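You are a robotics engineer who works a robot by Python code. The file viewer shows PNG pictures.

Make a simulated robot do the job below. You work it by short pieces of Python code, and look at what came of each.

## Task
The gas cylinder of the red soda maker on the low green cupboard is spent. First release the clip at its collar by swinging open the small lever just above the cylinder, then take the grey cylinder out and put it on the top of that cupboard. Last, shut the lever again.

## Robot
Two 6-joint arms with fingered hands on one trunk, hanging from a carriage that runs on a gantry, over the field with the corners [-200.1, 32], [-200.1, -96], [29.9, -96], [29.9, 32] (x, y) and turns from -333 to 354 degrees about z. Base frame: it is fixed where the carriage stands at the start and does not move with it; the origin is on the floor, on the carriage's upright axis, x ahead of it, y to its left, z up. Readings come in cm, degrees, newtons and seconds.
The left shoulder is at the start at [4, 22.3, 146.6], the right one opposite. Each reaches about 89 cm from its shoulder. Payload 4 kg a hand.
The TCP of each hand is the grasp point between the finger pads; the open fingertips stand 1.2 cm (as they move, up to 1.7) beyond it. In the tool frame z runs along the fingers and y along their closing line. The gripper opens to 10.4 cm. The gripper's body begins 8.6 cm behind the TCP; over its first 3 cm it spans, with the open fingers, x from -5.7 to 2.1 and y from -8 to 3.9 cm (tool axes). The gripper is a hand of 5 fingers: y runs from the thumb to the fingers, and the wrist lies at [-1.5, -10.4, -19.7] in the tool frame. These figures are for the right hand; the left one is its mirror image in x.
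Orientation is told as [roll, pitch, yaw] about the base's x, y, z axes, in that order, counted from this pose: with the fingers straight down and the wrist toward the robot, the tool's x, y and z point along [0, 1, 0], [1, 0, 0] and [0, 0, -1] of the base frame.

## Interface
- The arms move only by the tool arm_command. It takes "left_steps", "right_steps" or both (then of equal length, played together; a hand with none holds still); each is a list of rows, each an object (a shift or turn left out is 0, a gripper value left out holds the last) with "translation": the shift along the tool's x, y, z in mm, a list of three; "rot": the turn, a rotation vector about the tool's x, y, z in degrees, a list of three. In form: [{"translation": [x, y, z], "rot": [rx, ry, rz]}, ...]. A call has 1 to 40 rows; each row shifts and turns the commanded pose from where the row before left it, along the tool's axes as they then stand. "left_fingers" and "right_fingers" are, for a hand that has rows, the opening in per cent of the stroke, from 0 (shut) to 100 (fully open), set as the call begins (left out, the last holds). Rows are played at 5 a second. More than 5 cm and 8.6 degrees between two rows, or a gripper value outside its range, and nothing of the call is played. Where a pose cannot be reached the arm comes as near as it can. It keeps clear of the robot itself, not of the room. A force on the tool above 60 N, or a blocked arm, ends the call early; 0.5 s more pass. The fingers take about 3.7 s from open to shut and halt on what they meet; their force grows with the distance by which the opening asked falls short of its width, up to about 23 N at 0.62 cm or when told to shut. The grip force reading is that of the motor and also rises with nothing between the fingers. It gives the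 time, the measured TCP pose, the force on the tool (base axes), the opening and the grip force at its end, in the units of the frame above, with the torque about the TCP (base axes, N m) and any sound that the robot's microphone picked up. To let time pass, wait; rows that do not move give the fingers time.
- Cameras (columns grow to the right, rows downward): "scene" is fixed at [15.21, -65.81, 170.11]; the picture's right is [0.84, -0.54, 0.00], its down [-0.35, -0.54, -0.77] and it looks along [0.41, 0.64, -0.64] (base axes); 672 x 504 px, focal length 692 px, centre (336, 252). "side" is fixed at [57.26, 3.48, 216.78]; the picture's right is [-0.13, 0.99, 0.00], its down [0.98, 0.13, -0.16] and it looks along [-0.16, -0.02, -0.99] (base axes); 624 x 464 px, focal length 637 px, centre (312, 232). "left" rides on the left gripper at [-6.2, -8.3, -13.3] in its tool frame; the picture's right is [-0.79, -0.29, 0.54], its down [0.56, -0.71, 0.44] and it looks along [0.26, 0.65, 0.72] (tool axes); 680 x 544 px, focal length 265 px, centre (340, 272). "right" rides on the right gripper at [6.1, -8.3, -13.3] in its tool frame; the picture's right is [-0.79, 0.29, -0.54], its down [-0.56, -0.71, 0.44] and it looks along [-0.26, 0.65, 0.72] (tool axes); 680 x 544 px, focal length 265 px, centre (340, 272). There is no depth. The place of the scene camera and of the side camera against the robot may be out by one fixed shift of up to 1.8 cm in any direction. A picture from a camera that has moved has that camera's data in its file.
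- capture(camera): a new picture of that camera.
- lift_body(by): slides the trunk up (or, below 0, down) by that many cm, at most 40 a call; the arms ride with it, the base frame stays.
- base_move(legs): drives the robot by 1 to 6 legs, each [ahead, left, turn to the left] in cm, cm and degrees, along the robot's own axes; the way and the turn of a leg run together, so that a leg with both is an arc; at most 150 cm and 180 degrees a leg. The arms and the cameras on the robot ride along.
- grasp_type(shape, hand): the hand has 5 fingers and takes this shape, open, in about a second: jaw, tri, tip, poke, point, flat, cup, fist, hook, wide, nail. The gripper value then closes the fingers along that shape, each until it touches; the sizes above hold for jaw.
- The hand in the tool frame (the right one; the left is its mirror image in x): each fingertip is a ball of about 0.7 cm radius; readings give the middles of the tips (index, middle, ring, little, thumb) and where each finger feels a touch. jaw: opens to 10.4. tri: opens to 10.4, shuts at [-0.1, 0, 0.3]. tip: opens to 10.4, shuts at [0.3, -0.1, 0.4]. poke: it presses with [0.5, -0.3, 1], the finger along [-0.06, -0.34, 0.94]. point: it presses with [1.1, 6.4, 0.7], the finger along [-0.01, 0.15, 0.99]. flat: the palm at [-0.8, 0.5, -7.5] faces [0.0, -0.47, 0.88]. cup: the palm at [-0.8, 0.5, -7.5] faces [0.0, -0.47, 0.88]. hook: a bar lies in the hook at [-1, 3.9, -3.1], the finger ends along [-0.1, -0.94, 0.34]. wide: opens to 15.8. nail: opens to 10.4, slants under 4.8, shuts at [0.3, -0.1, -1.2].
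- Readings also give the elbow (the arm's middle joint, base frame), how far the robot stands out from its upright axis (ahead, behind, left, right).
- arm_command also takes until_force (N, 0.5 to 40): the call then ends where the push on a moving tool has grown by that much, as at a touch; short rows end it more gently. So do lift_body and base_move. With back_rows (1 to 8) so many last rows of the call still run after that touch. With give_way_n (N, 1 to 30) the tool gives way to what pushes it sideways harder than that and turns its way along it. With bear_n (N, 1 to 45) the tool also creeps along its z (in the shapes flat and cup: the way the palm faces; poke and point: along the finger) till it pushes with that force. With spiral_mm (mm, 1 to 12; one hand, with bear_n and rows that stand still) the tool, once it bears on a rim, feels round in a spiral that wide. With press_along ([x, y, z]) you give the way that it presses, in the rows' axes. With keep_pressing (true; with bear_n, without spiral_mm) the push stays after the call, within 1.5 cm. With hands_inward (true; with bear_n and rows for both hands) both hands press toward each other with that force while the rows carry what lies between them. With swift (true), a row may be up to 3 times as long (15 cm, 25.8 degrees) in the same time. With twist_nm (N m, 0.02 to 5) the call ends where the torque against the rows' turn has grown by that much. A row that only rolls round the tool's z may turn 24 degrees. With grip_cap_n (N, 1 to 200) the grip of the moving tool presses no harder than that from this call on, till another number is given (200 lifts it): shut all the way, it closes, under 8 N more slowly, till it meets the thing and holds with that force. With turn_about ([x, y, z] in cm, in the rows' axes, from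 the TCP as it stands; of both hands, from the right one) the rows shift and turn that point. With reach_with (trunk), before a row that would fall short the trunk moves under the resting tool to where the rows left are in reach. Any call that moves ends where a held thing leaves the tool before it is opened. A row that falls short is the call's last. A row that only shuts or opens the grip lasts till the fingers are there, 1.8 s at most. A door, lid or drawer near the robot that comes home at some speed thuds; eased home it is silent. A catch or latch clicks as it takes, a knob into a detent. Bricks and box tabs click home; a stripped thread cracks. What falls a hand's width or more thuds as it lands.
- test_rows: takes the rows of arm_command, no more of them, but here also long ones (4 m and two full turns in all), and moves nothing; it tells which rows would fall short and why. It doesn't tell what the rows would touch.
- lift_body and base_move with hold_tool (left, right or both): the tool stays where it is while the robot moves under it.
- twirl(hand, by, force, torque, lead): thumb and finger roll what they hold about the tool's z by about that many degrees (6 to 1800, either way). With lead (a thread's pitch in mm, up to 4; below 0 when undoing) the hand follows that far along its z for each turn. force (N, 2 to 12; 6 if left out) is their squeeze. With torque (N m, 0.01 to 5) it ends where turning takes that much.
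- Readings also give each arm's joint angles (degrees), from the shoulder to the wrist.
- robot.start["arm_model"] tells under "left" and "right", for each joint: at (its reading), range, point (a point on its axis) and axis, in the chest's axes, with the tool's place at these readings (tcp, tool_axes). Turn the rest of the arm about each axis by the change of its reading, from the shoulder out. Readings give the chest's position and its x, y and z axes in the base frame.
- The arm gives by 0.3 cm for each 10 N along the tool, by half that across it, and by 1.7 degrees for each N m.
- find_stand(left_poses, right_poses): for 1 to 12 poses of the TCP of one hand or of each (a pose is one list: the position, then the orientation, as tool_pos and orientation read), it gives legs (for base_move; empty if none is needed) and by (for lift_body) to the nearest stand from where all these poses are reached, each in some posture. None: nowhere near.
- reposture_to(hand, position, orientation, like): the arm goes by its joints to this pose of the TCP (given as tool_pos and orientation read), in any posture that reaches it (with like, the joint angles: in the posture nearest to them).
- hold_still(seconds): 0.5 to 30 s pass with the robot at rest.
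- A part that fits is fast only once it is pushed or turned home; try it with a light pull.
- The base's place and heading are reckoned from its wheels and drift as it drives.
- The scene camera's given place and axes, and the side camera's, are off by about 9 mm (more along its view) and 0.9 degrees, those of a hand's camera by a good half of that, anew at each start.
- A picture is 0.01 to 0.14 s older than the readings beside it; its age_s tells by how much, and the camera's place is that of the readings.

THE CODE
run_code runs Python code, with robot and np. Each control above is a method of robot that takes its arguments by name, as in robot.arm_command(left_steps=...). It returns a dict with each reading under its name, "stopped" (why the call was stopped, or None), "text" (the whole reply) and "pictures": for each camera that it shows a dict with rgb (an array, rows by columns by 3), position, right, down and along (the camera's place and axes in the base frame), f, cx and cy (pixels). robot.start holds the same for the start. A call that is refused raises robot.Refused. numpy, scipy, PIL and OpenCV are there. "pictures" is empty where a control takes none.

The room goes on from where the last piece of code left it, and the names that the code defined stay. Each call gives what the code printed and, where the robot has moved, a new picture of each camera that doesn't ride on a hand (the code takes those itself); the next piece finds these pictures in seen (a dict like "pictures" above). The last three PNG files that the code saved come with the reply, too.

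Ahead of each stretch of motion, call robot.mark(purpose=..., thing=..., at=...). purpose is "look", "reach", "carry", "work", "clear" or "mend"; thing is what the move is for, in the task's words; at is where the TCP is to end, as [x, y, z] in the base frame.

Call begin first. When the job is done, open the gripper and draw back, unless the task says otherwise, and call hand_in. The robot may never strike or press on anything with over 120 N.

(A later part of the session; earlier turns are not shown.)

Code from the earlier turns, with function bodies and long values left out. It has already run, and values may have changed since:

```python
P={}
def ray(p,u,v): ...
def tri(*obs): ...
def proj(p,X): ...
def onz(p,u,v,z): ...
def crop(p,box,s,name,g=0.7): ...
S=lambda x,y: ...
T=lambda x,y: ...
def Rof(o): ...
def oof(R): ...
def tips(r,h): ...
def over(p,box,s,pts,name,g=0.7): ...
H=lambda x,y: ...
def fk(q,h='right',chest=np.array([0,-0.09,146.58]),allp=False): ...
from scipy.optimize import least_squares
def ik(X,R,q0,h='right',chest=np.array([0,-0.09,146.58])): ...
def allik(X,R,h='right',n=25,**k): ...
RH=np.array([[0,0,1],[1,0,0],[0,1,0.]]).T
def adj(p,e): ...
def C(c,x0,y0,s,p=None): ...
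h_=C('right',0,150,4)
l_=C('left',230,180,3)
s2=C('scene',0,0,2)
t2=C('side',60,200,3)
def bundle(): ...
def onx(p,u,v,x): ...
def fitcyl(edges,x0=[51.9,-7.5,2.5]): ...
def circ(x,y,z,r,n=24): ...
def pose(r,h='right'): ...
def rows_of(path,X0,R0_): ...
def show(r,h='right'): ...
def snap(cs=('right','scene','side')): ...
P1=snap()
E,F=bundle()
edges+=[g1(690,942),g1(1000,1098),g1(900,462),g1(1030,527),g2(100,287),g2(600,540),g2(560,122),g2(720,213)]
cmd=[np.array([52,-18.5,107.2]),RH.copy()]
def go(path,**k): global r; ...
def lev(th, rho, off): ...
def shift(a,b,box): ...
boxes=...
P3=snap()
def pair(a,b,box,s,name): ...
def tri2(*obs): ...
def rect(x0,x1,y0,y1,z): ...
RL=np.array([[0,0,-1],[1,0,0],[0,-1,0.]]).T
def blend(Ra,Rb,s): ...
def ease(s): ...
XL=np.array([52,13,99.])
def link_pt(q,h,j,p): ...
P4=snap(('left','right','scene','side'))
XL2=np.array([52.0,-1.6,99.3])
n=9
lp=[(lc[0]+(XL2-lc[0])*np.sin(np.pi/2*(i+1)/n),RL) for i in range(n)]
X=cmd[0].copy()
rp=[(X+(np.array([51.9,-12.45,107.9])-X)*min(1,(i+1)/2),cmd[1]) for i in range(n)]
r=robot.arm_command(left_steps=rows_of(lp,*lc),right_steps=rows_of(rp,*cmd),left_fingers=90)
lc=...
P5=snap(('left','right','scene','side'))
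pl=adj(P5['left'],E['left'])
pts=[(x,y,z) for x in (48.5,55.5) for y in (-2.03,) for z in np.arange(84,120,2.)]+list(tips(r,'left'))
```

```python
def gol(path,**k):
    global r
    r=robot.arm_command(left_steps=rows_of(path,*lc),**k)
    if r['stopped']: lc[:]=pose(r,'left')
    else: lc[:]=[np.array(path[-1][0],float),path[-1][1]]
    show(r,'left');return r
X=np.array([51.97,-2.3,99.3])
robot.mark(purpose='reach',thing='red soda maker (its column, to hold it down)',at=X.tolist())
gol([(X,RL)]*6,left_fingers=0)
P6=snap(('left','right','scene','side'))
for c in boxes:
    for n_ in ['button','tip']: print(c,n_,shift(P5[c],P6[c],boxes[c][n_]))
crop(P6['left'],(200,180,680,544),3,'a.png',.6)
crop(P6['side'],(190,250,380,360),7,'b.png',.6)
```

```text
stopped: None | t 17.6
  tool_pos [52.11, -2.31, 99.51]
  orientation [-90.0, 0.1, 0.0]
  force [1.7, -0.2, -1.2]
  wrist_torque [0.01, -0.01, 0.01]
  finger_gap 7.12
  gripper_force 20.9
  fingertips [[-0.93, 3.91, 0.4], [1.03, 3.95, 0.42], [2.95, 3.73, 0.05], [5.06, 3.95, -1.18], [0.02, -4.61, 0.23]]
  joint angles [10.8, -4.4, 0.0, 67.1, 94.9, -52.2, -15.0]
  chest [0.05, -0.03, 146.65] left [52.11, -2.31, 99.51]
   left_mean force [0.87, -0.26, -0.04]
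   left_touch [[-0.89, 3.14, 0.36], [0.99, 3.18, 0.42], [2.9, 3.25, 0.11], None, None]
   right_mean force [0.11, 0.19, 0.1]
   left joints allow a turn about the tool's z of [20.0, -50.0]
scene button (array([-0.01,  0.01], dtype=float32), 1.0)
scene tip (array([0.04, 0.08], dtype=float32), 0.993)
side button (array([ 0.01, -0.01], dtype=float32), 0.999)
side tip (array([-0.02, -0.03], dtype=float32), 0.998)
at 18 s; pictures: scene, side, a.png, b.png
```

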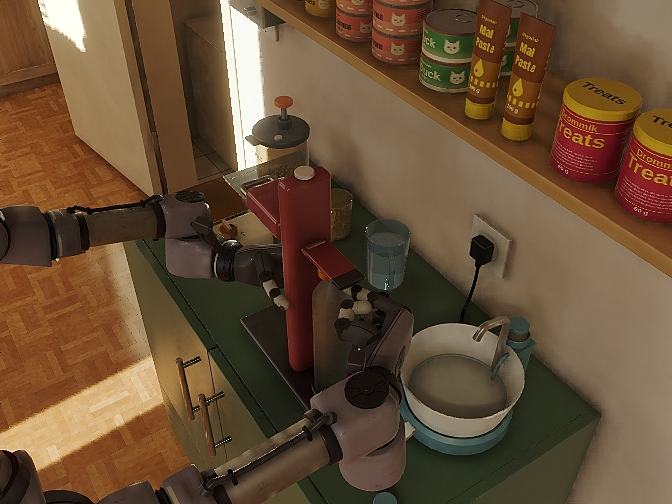

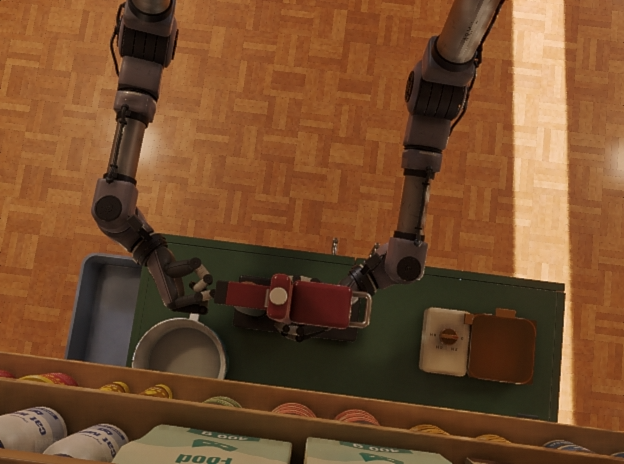

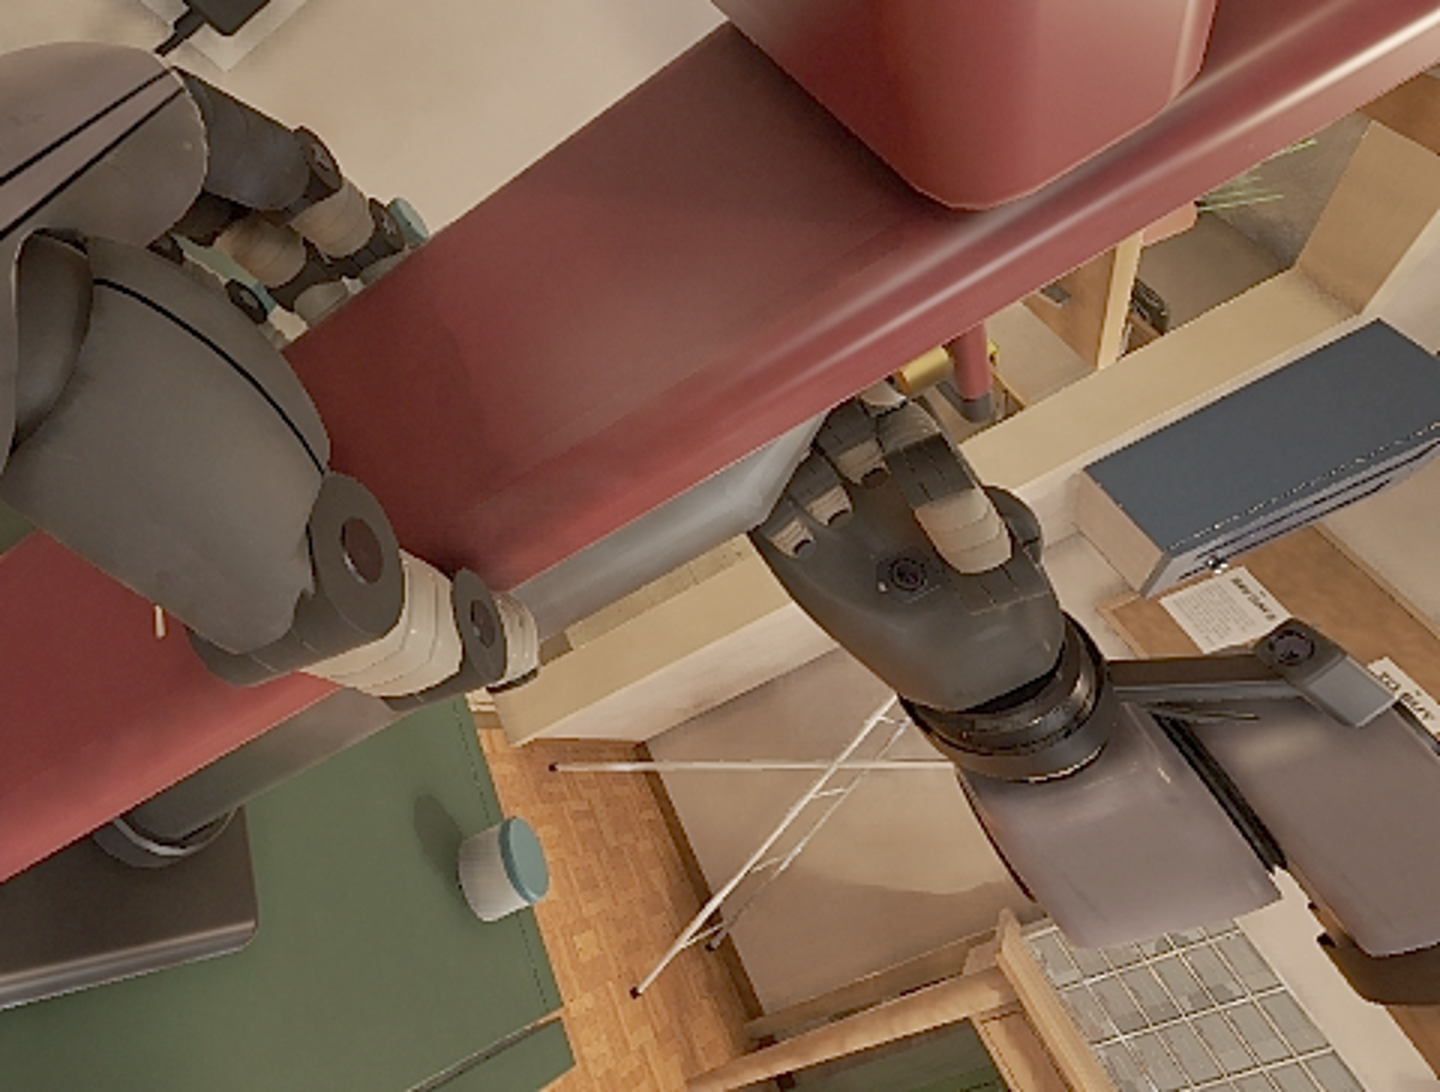

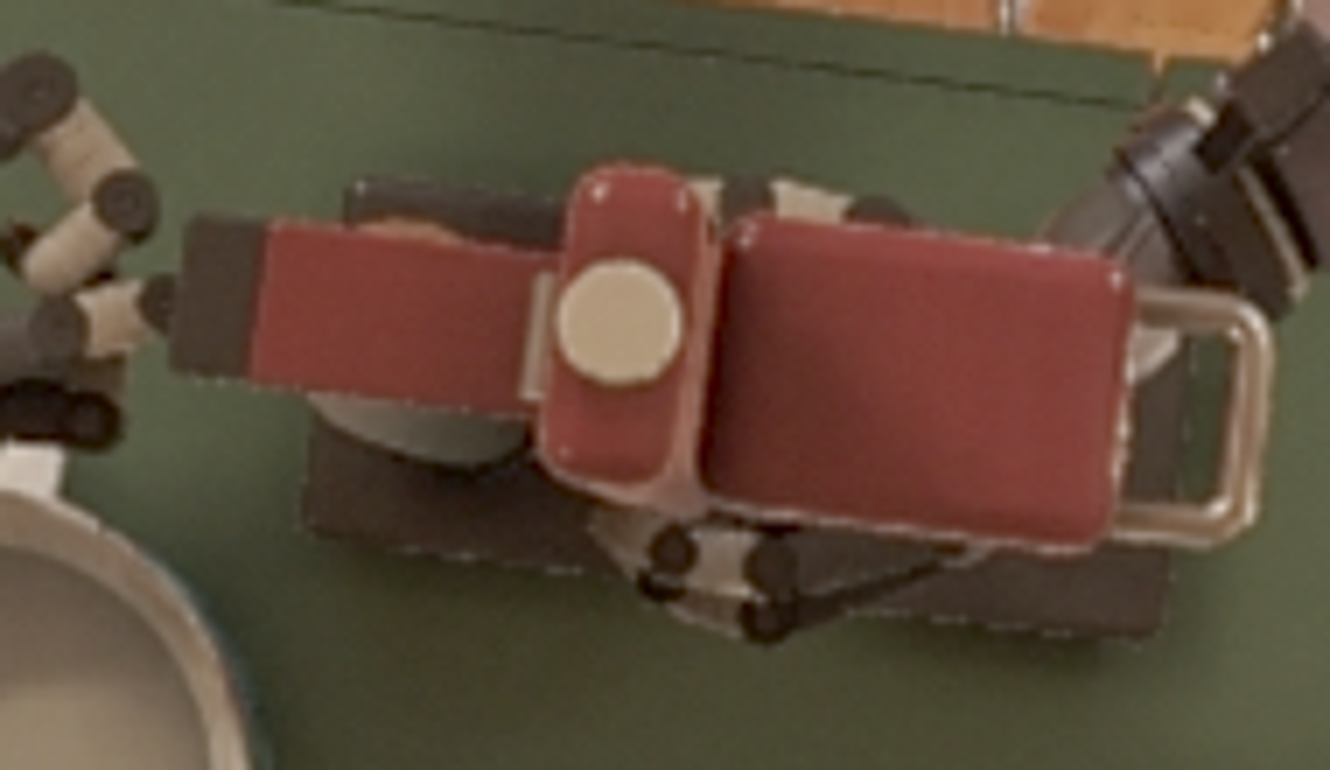

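```python
c=robot.capture(camera='left');print(c['text'][:900])
X=lc[0].copy()
path=[(X+np.array([0,0,-0.15])*i,RL) for i in (1,2,3)]
robot.mark(purpose='work',thing='red soda maker (hold it down)',at=path[-1][0].tolist())
gol(path)
```

```text
taken
stopped: None | t 18.6
  tool_pos [52.16, -2.27, 99.36]
  orientation [-90.3, -0.5, -0.2]
  force [-2.0, -0.7, 9.0]
  wrist_torque [0.01, -0.24, -0.01]
  finger_gap 6.44
  gripper_force 23.5
  fingertips [[-0.9, 3.64, 0.39], [0.99, 3.71, 0.34], [2.86, 3.74, 0.0], [5.06, 3.67, -1.24], [-0.11, -4.26, 0.27]]
  joint angles [11.3, -4.3, 0.0, 65.8, 96.4, -52.6, -16.8]
  chest [0.05, -0.03, 146.66] left [52.16, -2.27, 99.36]
   left_touch [[-0.88, 3.28, 0.4], [0.97, 3.21, 0.35], [2.79, 3.18, 0.01], [5.11, 3.19, -1.31], [-0.02, -3.78, 0.32]]
   left joints allow a turn about the tool's z of [20.0, -130.0]
at 19 s; pictures: scene, side
```

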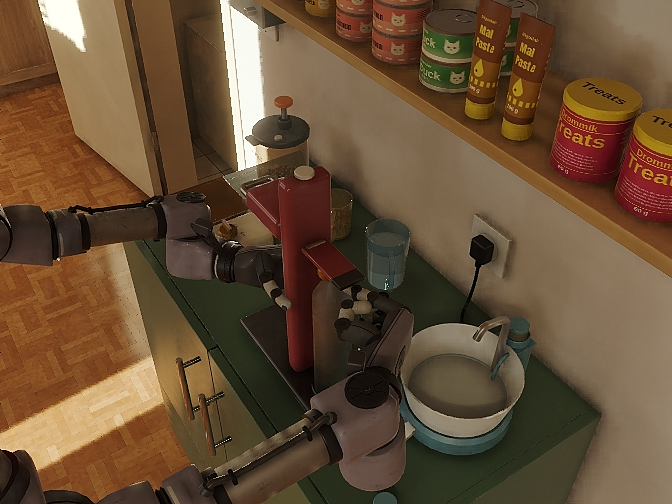

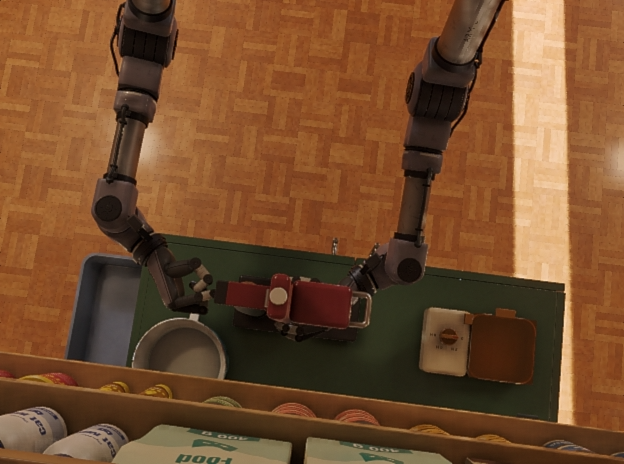

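```python
b=RH@np.array([0.5,-0.05,0.28])
arc=[(lev(t,7.65,-1.05)-b-np.array([0.1,0,0]),RH) for t in [1,3,5,7,8.5,10,11.5,13,14.5,16,18,20,22,25]]
X=lc[0].copy()
lp=[(X+np.array([-0.05,0,-0.3])*min(1,(i+1)/4),RL) for i in range(len(arc))]
robot.mark(purpose='work',thing='small lever above the cylinder',at=arc[-1][0].tolist())
r=robot.arm_command(left_steps=rows_of(lp,*lc),right_steps=rows_of(arc,*cmd),until_force=26)
show(r,'left');show(r)
lc=[lp[-1][0],RL]
if not r['stopped']: cmd[:]=[arc[-1][0],RH]
else: cmd[:]=pose(r)
P7=snap(('left','right','scene','side'))
for c in boxes:
    for n_ in ['button']: print(c,n_,shift(P5[c],P7[c],boxes[c][n_]))
crop(P7['right'],(120,230,600,544),3,'a.png',.6)
crop(P7['scene'],(260,140,440,320),6,'b.png',.6)
```

```text
stopped: None | t 22.7
  tool_pos [52.28, -2.22, 99.42]
  orientation [-90.5, -0.5, 0.0]
  force [-1.7, 1.2, 16.3]
  wrist_torque [-0.06, -0.08, 0.05]
  finger_gap 6.37
  gripper_force 22.8
  fingertips [[-0.93, 3.63, 0.41], [1.05, 3.59, 0.41], [2.95, 3.63, 0.05], [5.1, 3.56, -1.35], [-0.12, -4.26, 0.22]]
  joint angles [11.5, -4.2, 0.0, 65.2, 97.1, -52.6, -17.4]
  chest [0.08, -0.02, 146.66] left [52.28, -2.22, 99.42]
   left_touch [[-0.89, 3.25, 0.4], [0.96, 2.96, 0.4], [2.93, 3.13, 0.04], [5.07, 3.09, -1.3], [-0.11, -3.82, 0.3]]
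   left joints allow a turn about the tool's z of [20.0, -130.0]
   right joints allow a turn about the tool's z of [110.0, -70.0]
stopped: None | t 22.7
  tool_pos [52.05, -12.1, 111.34]
  orientation [90.1, 0.1, 0.0]
  force [0.3, 0.2, -0.3]
  wrist_torque [0.02, -0.03, -0.01]
  finger_gap 0.0
  gripper_force 0.1
  fingertips [[0.54, -0.05, 0.26], [-1.01, -0.46, -4.7], [-2.67, -0.7, -5.54], [-4.19, -0.93, -6.2], [0.51, -0.33, -4.12]]
  joint angles [4.3, 14.8, 0.0, 95.6, 97.3, -52.2, 12.4]
  chest [0.08, -0.02, 146.66] left [52.28, -2.22, 99.42]
   left_touch [[-0.89, 3.25, 0.4], [0.96, 2.96, 0.4], [2.93, 3.13, 0.04], [5.07, 3.09, -1.3], [-0.11, -3.82, 0.3]]
   left joints allow a turn about the tool's z of [20.0, -130.0]
   right joints allow a turn about the tool's z of [110.0, -70.0]
scene button (array([ 0.01, -0.08], dtype=float32), 0.998)
side button (array([0.16, 0.06], dtype=float32), 0.978)
at 23 s; pictures: scene, side, a.png, b.png
```

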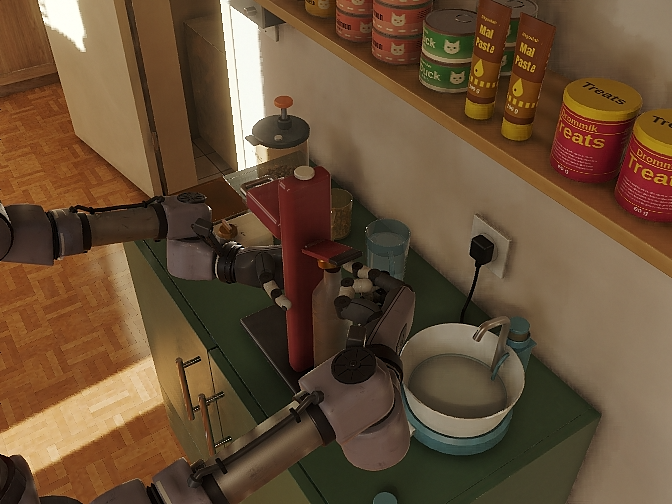

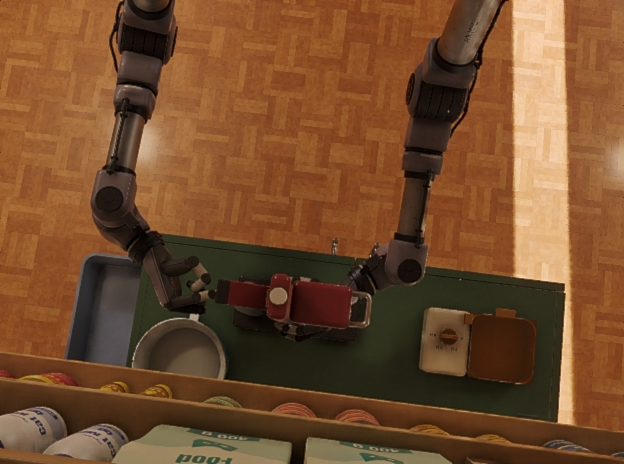

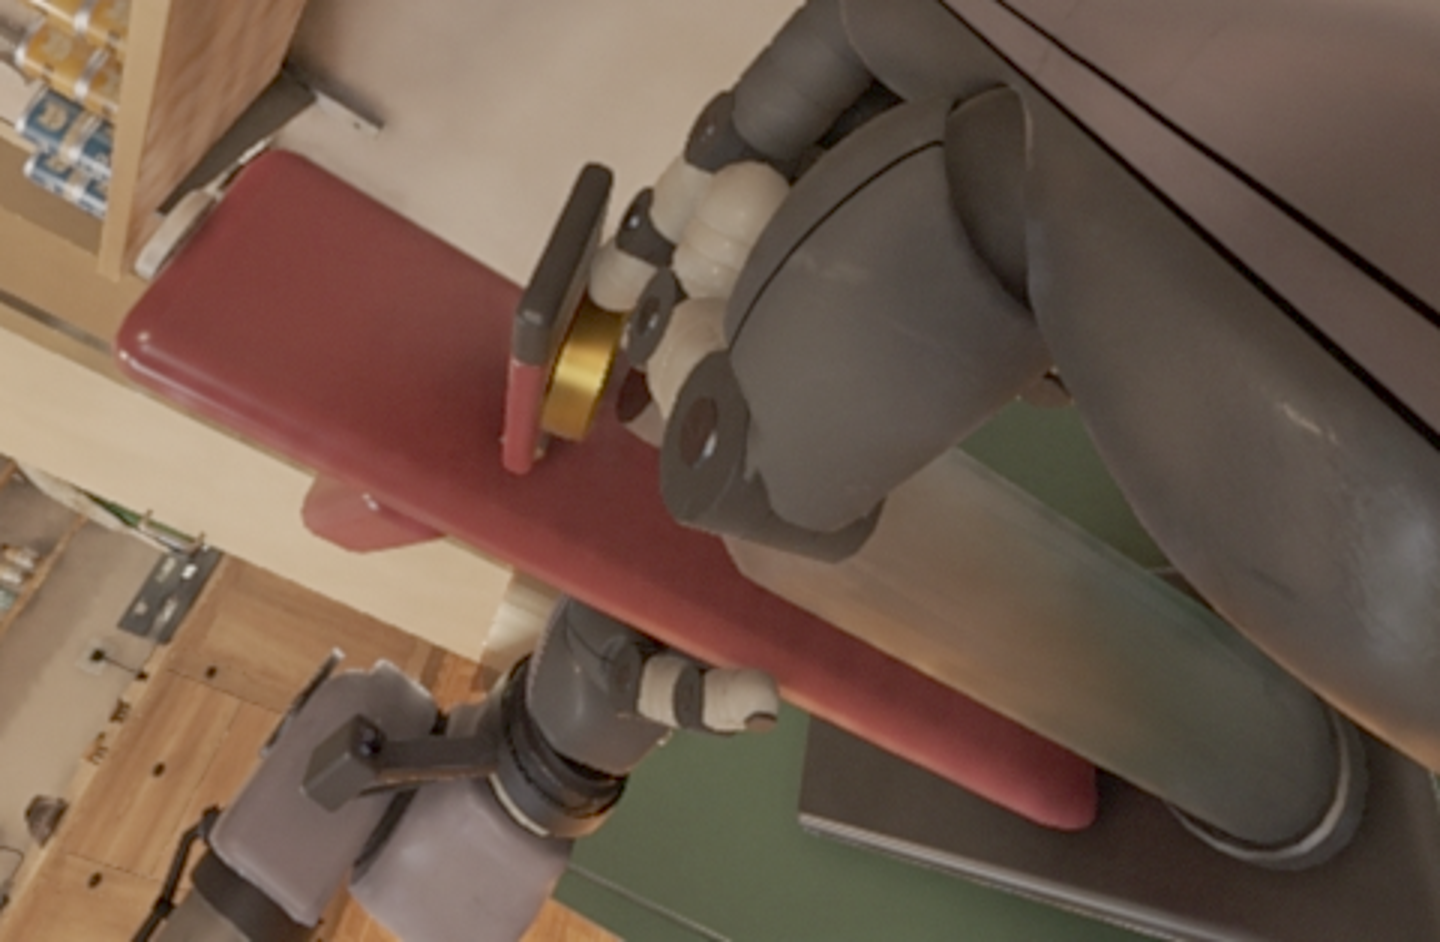

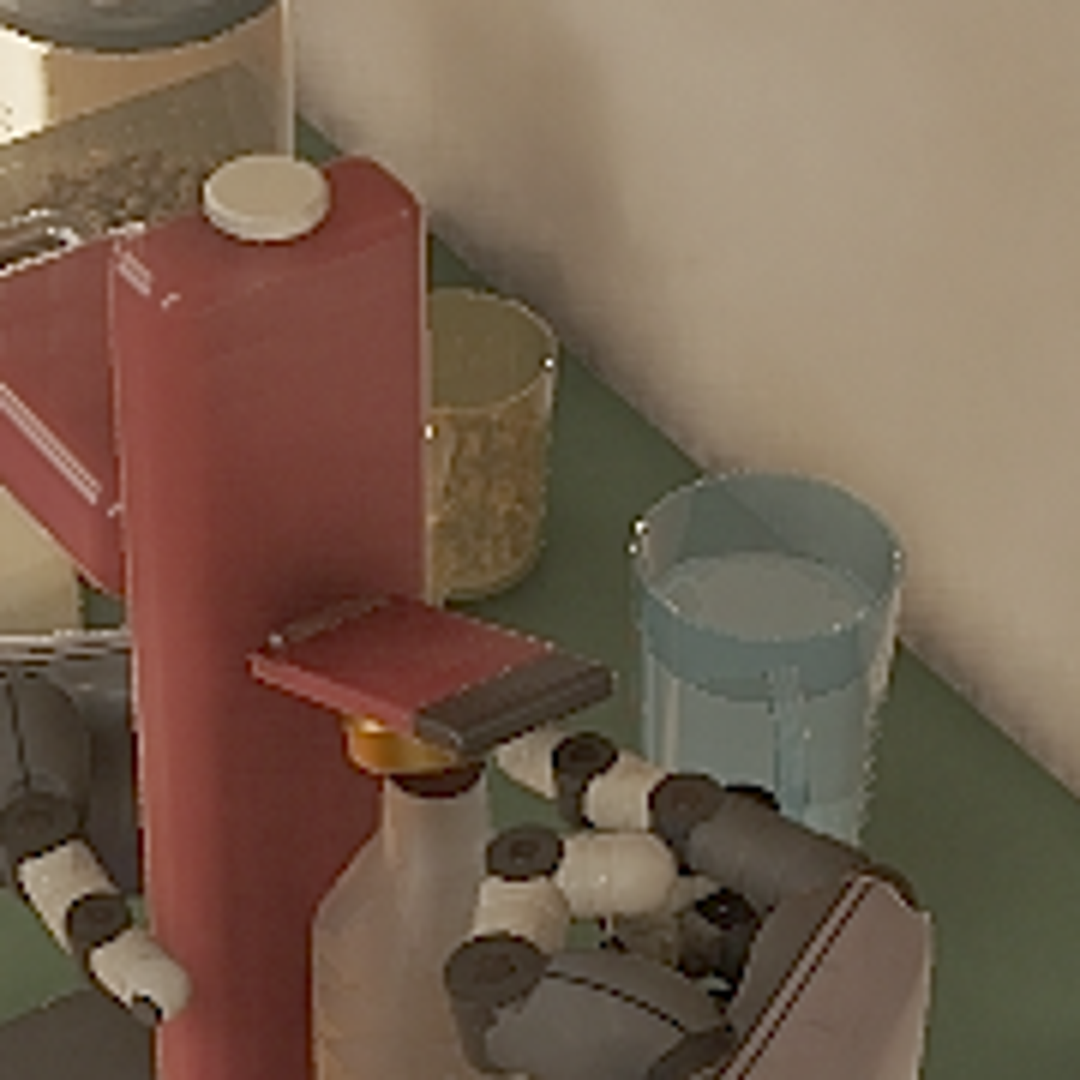

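```python
arc=[(lev(t,7.65,-1.05)-b-np.array([0.1,0,0]),RH) for t in list(np.arange(28.5,68,3.6))+[70.5,73,75,77,78.5,80,81]]
robot.mark(purpose='work',thing='small lever above the cylinder',at=arc[-1][0].tolist())
go(arc,until_force=6)
print(r['left_force'])
P8=snap(('left','right','scene','side'));r8=r
def levpts(th): return [lev(th,rho,off)+[dx,0,0] for rho in (0,6.75,8.72) for off in (.28,-.32) for dx in (-1.87,1.87)]
over(adj(P8['right'],E['right']),(200,230,560,544),4,levpts(80),'a.png',.6)
over(adj(P8['scene'],E['scene']),(260,140,440,320),6,levpts(80),'b.png',.6)
over(adj(P8['side'],E['side']),(190,250,330,340),8,levpts(80),'c.png',.6)
```

```text
stopped: None | t 26.9
  tool_pos [52.01, -7.0, 116.49]
  orientation [90.1, 0.1, 0.0]
  force [-0.3, -0.4, -0.1]
  wrist_torque [0.0, -0.01, 0.0]
  finger_gap 0.0
  gripper_force 0.0
  fingertips [[0.49, -0.15, 0.26], [-1.01, -0.46, -4.7], [-2.67, -0.7, -5.54], [-4.19, -0.93, -6.2], [0.51, -0.33, -4.12]]
  joint angles [3.8, 5.7, 0.0, 106.7, 80.3, -54.1, 25.7]
  chest [0.09, -0.03, 146.65] left [52.3, -2.25, 99.43]
   left_touch [[-0.84, 3.05, 0.43], [1.05, 3.08, 0.42], [2.96, 3.12, 0.01], [5.08, 3.15, -1.29], [-0.21, -3.85, 0.36]]
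   right_touch [[0.99, 0.23, 1.11], None, None, None, None]
   right joints allow a turn about the tool's z of [100.0, -110.0]
[-0.7, 2.7, 16.4]
at 27 s; pictures: scene, side, a.png, b.png, c.png
```

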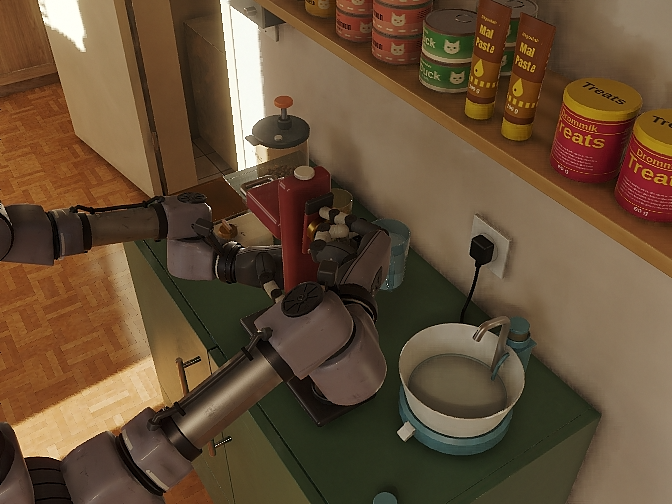

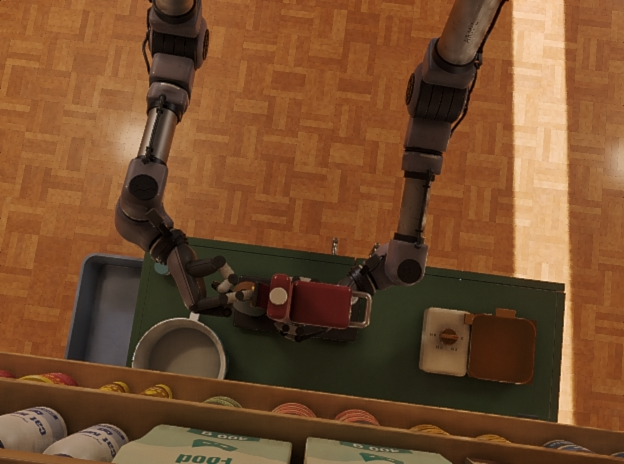

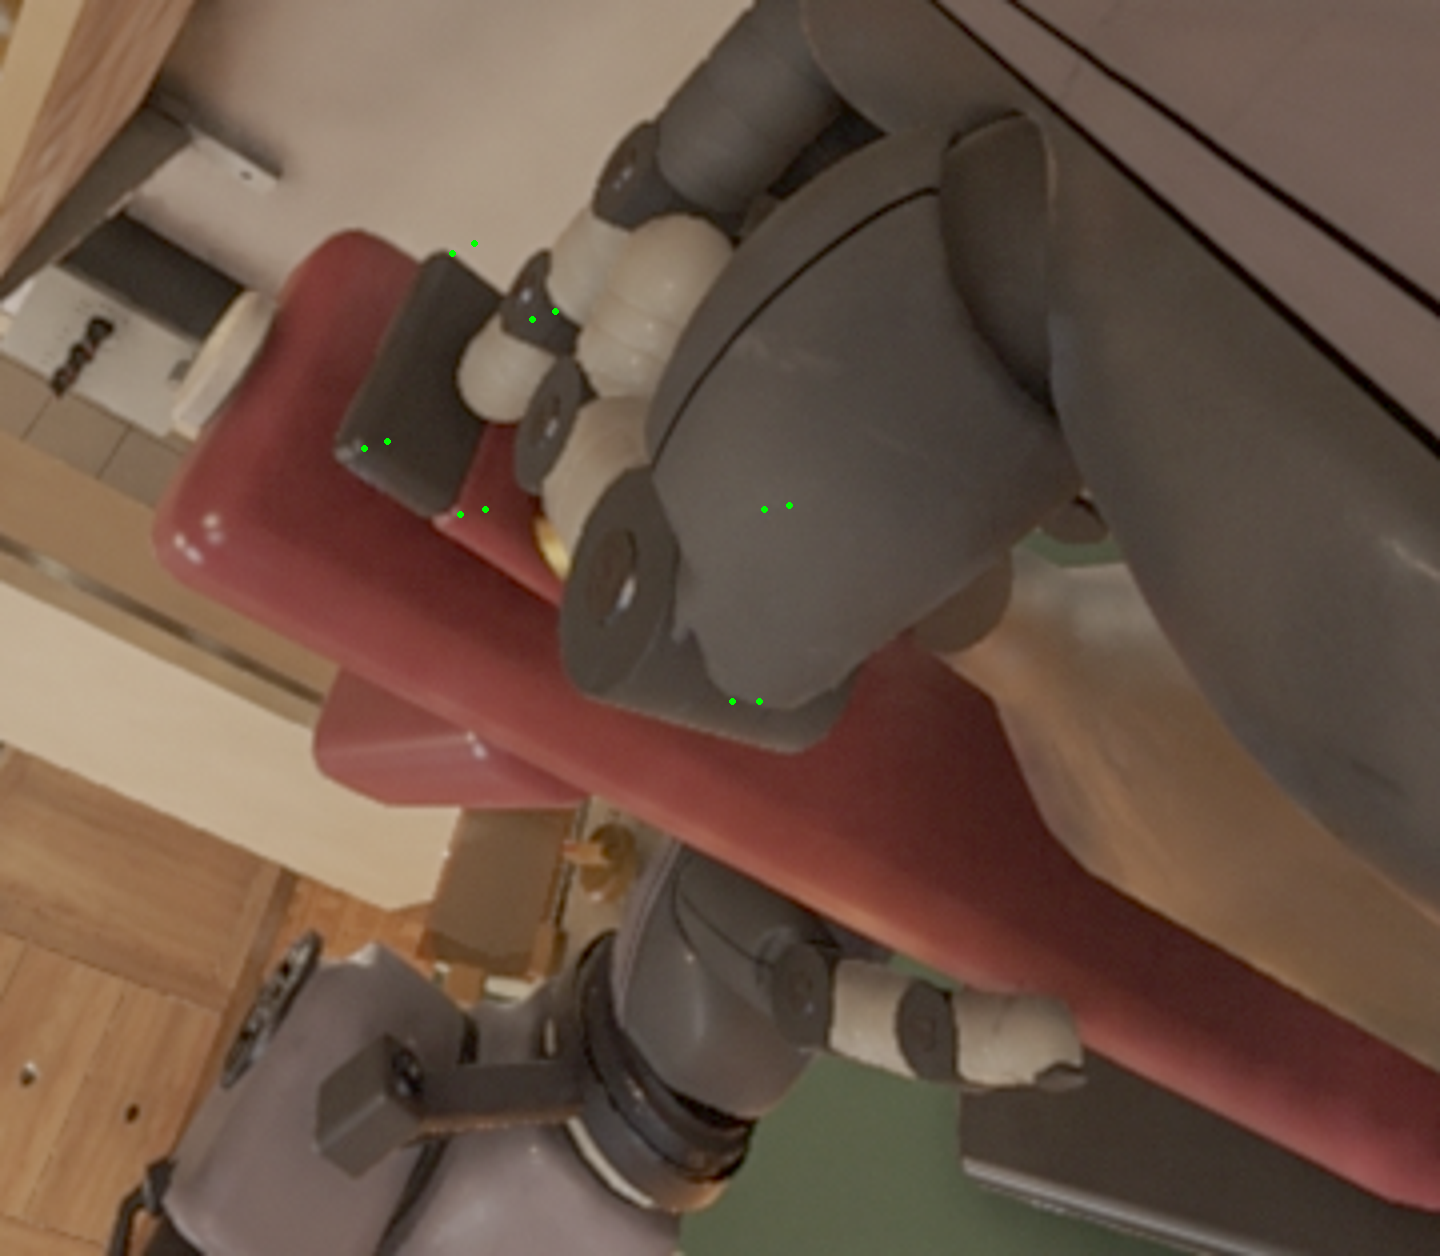

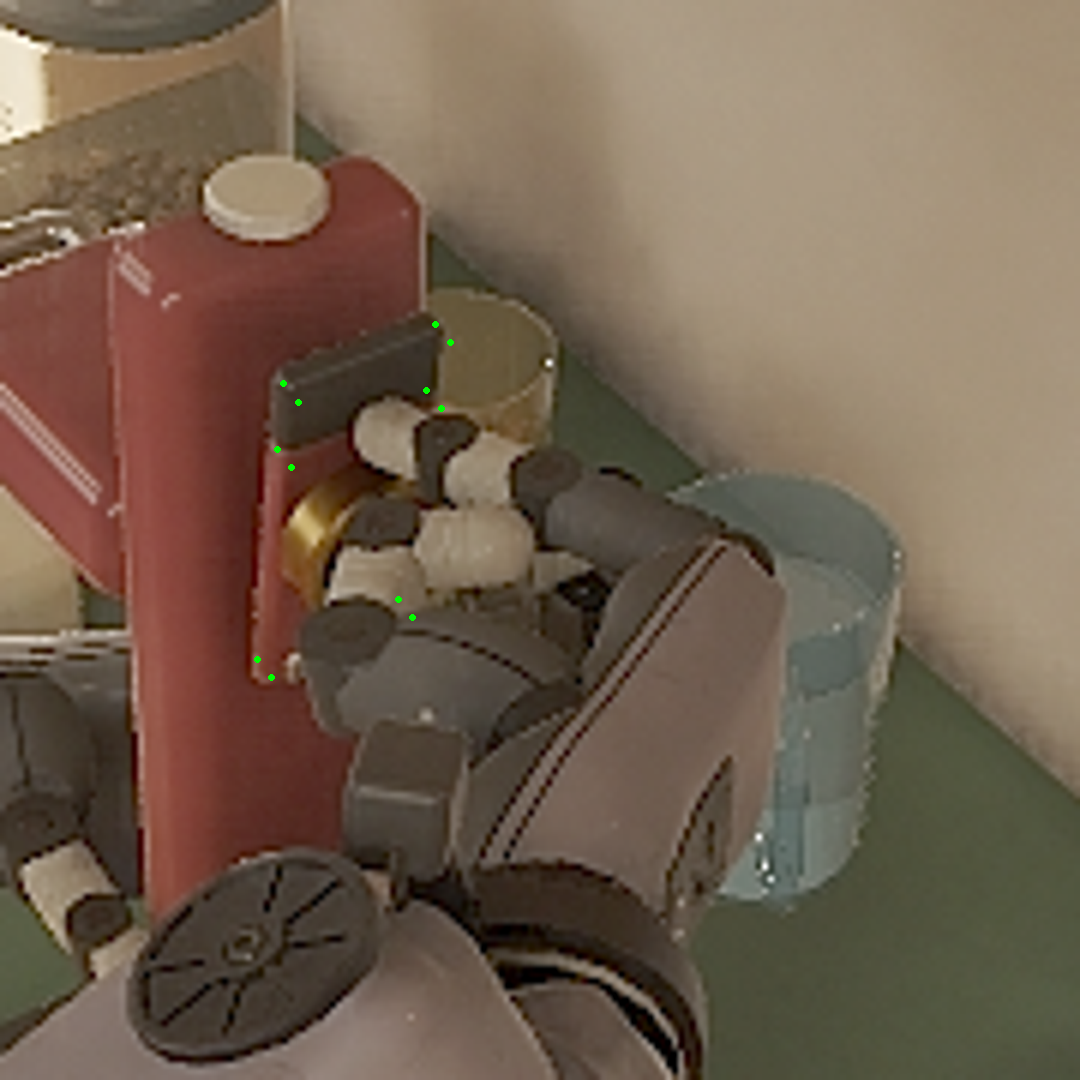

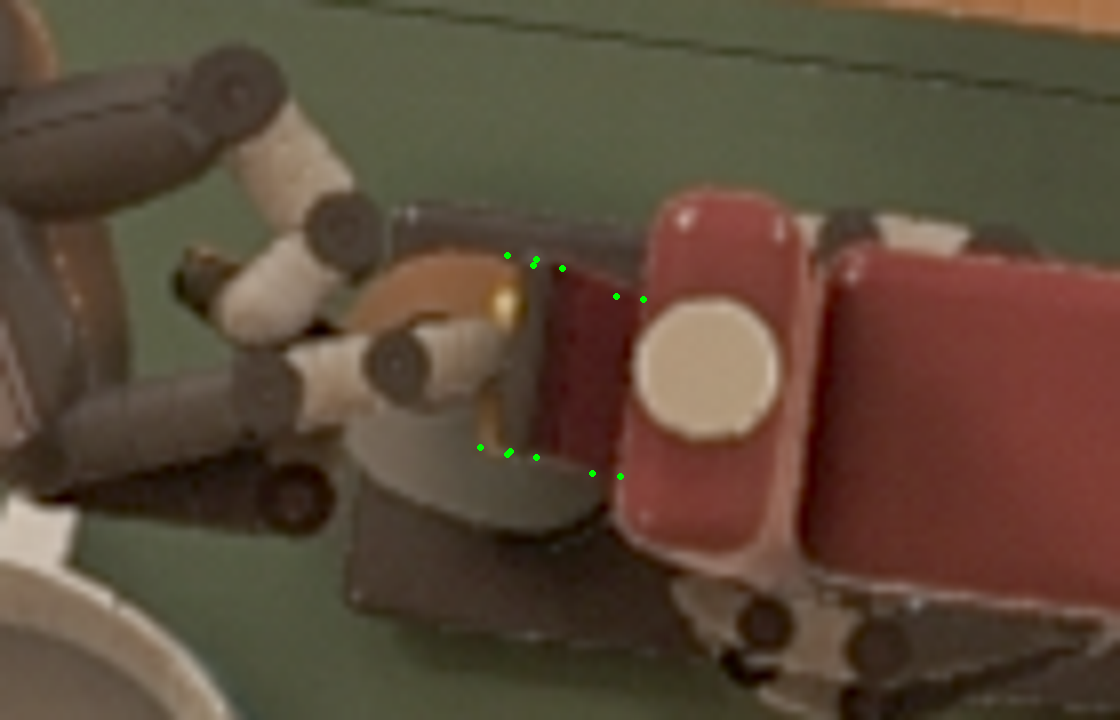

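```python
fs=C('scene',230,300,3);ft=C('side',110,220,5)
rim=[fs(507,195),fs(560,105),fs(670,69),fs(885,235),fs(830,328),fs(720,357),fs(580,310),ft(345,488),ft(200,550),ft(110,715),ft(500,545),ft(581,700),h_(701,600),h_(860,443),h_(1041,600),h_(880,742)]
def res(x):
    return [np.linalg.norm((lambda o,d:(o+d*(x[2]-o[2])/d[2]))(*ray(adj(p,E[c]),u,v))[:2]-x[:2])-x[3] for c,p,u,v in rim]
s=least_squares(res,[66,-21,93,8.7]);print('rim',np.round(s.x,2),np.round(s.fun,2));RIM=s.x
l5=C('left',200,180,3,P5['left']);l4=C('left',100,150,3,P4['left']);r7=C('right',120,230,3,P7['right']);s7=C('scene',260,140,6,P7['scene'])
print('blue top',tri2(l5(529,857),l4(942,924),t2(308,200),s2(770,1001)))
print('cup FR',tri2(l5(581,1057),l4(975,1052),t2(262,123),h_(802,1146)))
print('neck top',tri2(r7(634,393),s7(434,768)))
print(fitcyl(edges+[l5(750,537),l5(560,642),l5(380,738),l5(240,812),r7(745,578),r7(1200,822),r7(960,450),r7(1260,645)]))
sd=adj(P8['side'],E['side'])
over(sd,(130,230,330,380),6,circ(52,-8.7,103.8,2.8)+circ(52,-8.7,84.8,2.8)+circ(48.5,-19.5,82,2.8)+circ(*RIM,40),'a.png',.6)
```

```text
rim [ 66.04 -21.14  91.87   8.96] [ 0.04 -0.29 -0.13  0.01 -0.07 -0.14 -0.22  0.12 -0.07  0.14  0.04  0.18
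  0.09  0.12  0.02  0.18]
blue top (array([ 47.08, -28.94,  85.43]), [0.16, 0.08, 0.06, 0.14])
cup FR (array([ 41.14, -33.88,  82.53]), [1.05, 0.1, 0.74, 0.4])
neck top (array([ 51.5 ,  -9.13, 109.35]), [0.13, 0.13])
(array([52.11879059, -8.4284111 ,  2.82706106]), array([-0.  ,  0.03,  0.04,  0.06, -0.14,  0.01,  0.22,  0.17,  0.04,
        0.05, -0.17, -0.06,  0.04,  0.1 , -0.02,  0.03, -0.23, -0.11,
       -0.05, -0.02,  0.06,  0.14, -0.08, -0.11]))
at 27 s; pictures: a.png
```

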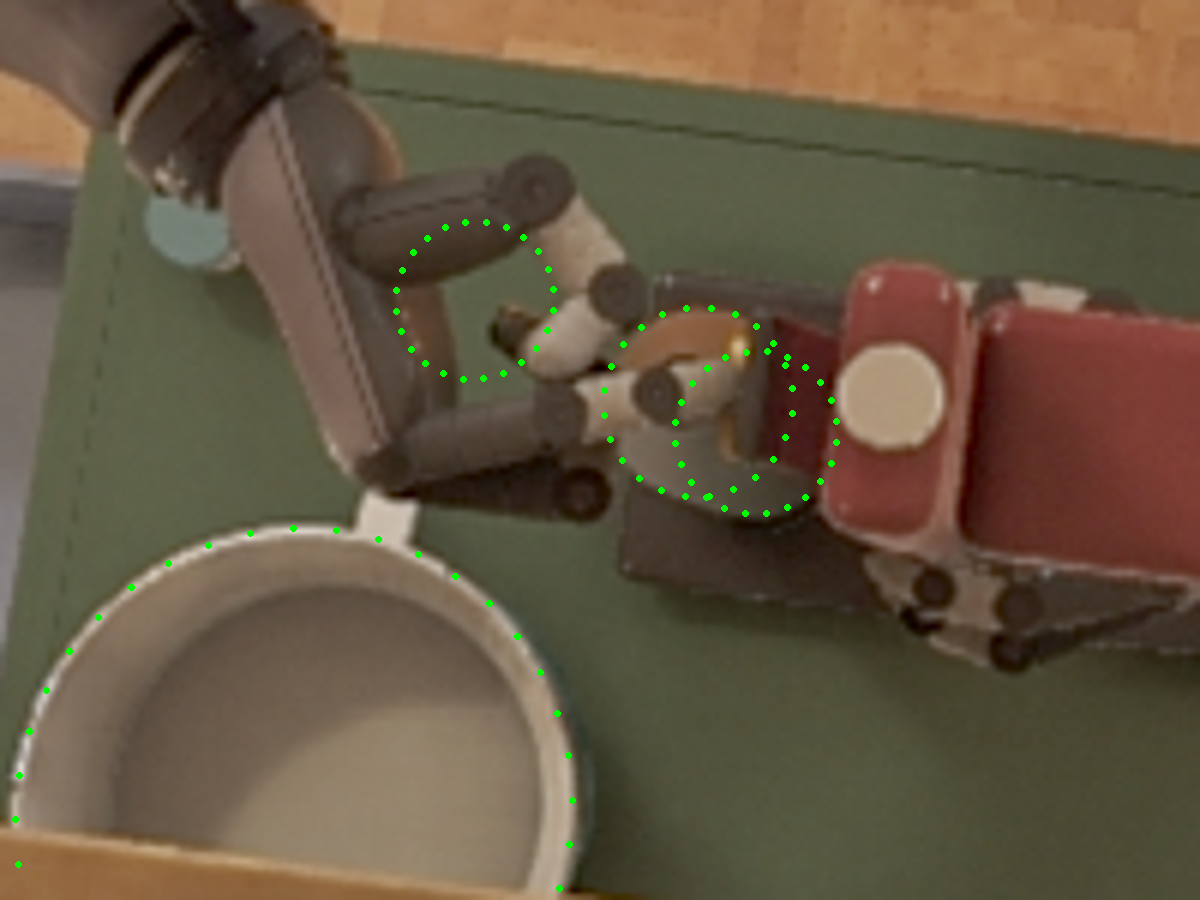

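```python
def bez(pts,n,ez=ease):
    out=[]
    for s in np.linspace(0,1,n+1)[1:]:
        p=[np.array(a,float) for a in pts];t=ez(s)
        while len(p)>1: p=[(1-t)*a+t*b_ for a,b_ in zip(p,p[1:])]
        out.append(p[0])
    return out
rp=[(p,RH) for p in bez([cmd[0],(51.9,-15,116),(51.8,-16.5,110),(51.8,-15.5,102)],9)]
X=lc[0].copy();lp=[(X+np.array([-0.05,0,0.35])*min(1,(i+1)/4),RL) for i in range(len(rp))]
print(robot.test_rows(right_steps=rows_of(rp+[((51.9,-8.2,99.5),RH),((51.9,-8.2,102),RH),((48.5,-19.1,102),RH),((48.5,-19.1,97.5),RH),((47.5,-26,102),RH)],*cmd))['text'])
robot.mark(purpose='reach',thing='grey gas cylinder',at=[51.9,-8.2,99.5])
r=robot.arm_command(left_steps=rows_of(lp,*lc),right_steps=rows_of(rp,*cmd))
show(r);print(r['left_force'])
if not r['stopped']:
    lc=[lp[-1][0],RL];cmd[:]=[rp[-1][0],RH]
    r=robot.grasp_type(shape='jaw',hand='right');show(r)
P9=snap(('left','right','scene','side'));r9=r
pts=circ(52,-8.6,103.8,2.82)+circ(52,-8.6,108.7,1.4)+circ(52,-8.6,84.8,3.2)+levpts(82.5)
over(adj(P9['right'],E['right']),(40,180,600,544),3,pts,'a.png',.6)
over(adj(P9['scene'],E['scene']),(260,150,440,350),6,pts,'b.png',.6)
over(adj(P9['side'],E['side']),(160,250,310,340),8,pts+list(tips(r,'right')),'c.png',.6)
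```

```text
every row is in reach
right fingertips at the last pose, as now bent (base frame): [[47.5, -25.7, 102.5], [47.3, -30.7, 101.0], [47.0, -31.5, 99.4], [46.7, -32.2, 97.8], [47.4, -30.1, 102.6]]
stopped: None | t 29.3
  tool_pos [51.92, -15.46, 102.16]
  orientation [90.2, 0.0, 0.0]
  force [0.7, 0.0, -0.5]
  wrist_torque [-0.01, 0.0, 0.02]
  finger_gap 0.0
  gripper_force 0.0
  fingertips [[0.49, -0.15, 0.26], [-1.01, -0.46, -4.7], [-2.67, -0.7, -5.54], [-4.19, -0.93, -6.2], [0.51, -0.33, -4.12]]
  joint angles [9.7, 16.6, 0.0, 70.2, 112.3, -59.1, -10.8]
  chest [0.07, -0.02, 146.65] left [52.37, -2.31, 99.47]
   left_touch [[-0.89, 3.18, 0.3], [1.04, 3.23, 0.39], [2.97, 3.18, 0.01], [5.13, 3.18, -1.33], [0.01, -3.75, 0.32]]
   left joints allow a turn about the tool's z of [20.0, -130.0]
   right joints allow a turn about the tool's z of [130.0, -30.0]
[0.3, 1.2, 7.1]
stopped: None | t 30.2
  tool_pos [51.9, -15.47, 102.16]
  orientation [89.9, -0.1, 0.0]
  force [-0.1, -0.8, -0.6]
  wrist_torque [0.0, 0.04, 0.0]
  finger_gap 9.67
  gripper_force 0.0
  fingertips [[1.13, 5.63, 0.45], [-0.97, 5.36, 0.52], [-3.05, 5.4, 0.25], [-5.18, 4.36, -1.39], [-0.04, -5.48, 0.3]]
  joint angles [9.6, 16.6, 0.0, 70.4, 112.1, -59.0, -10.7]
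  chest [0.07, -0.03, 146.65] left [52.36, -2.31, 99.46]
   left_touch [[-0.92, 3.18, 0.45], [1.06, 3.2, 0.37], [2.95, 3.26, -0.01], [5.12, 3.17, -1.3], [-0.01, -3.77, 0.36]]
at 30 s; pictures: scene, side, a.png, b.png, c.png
```

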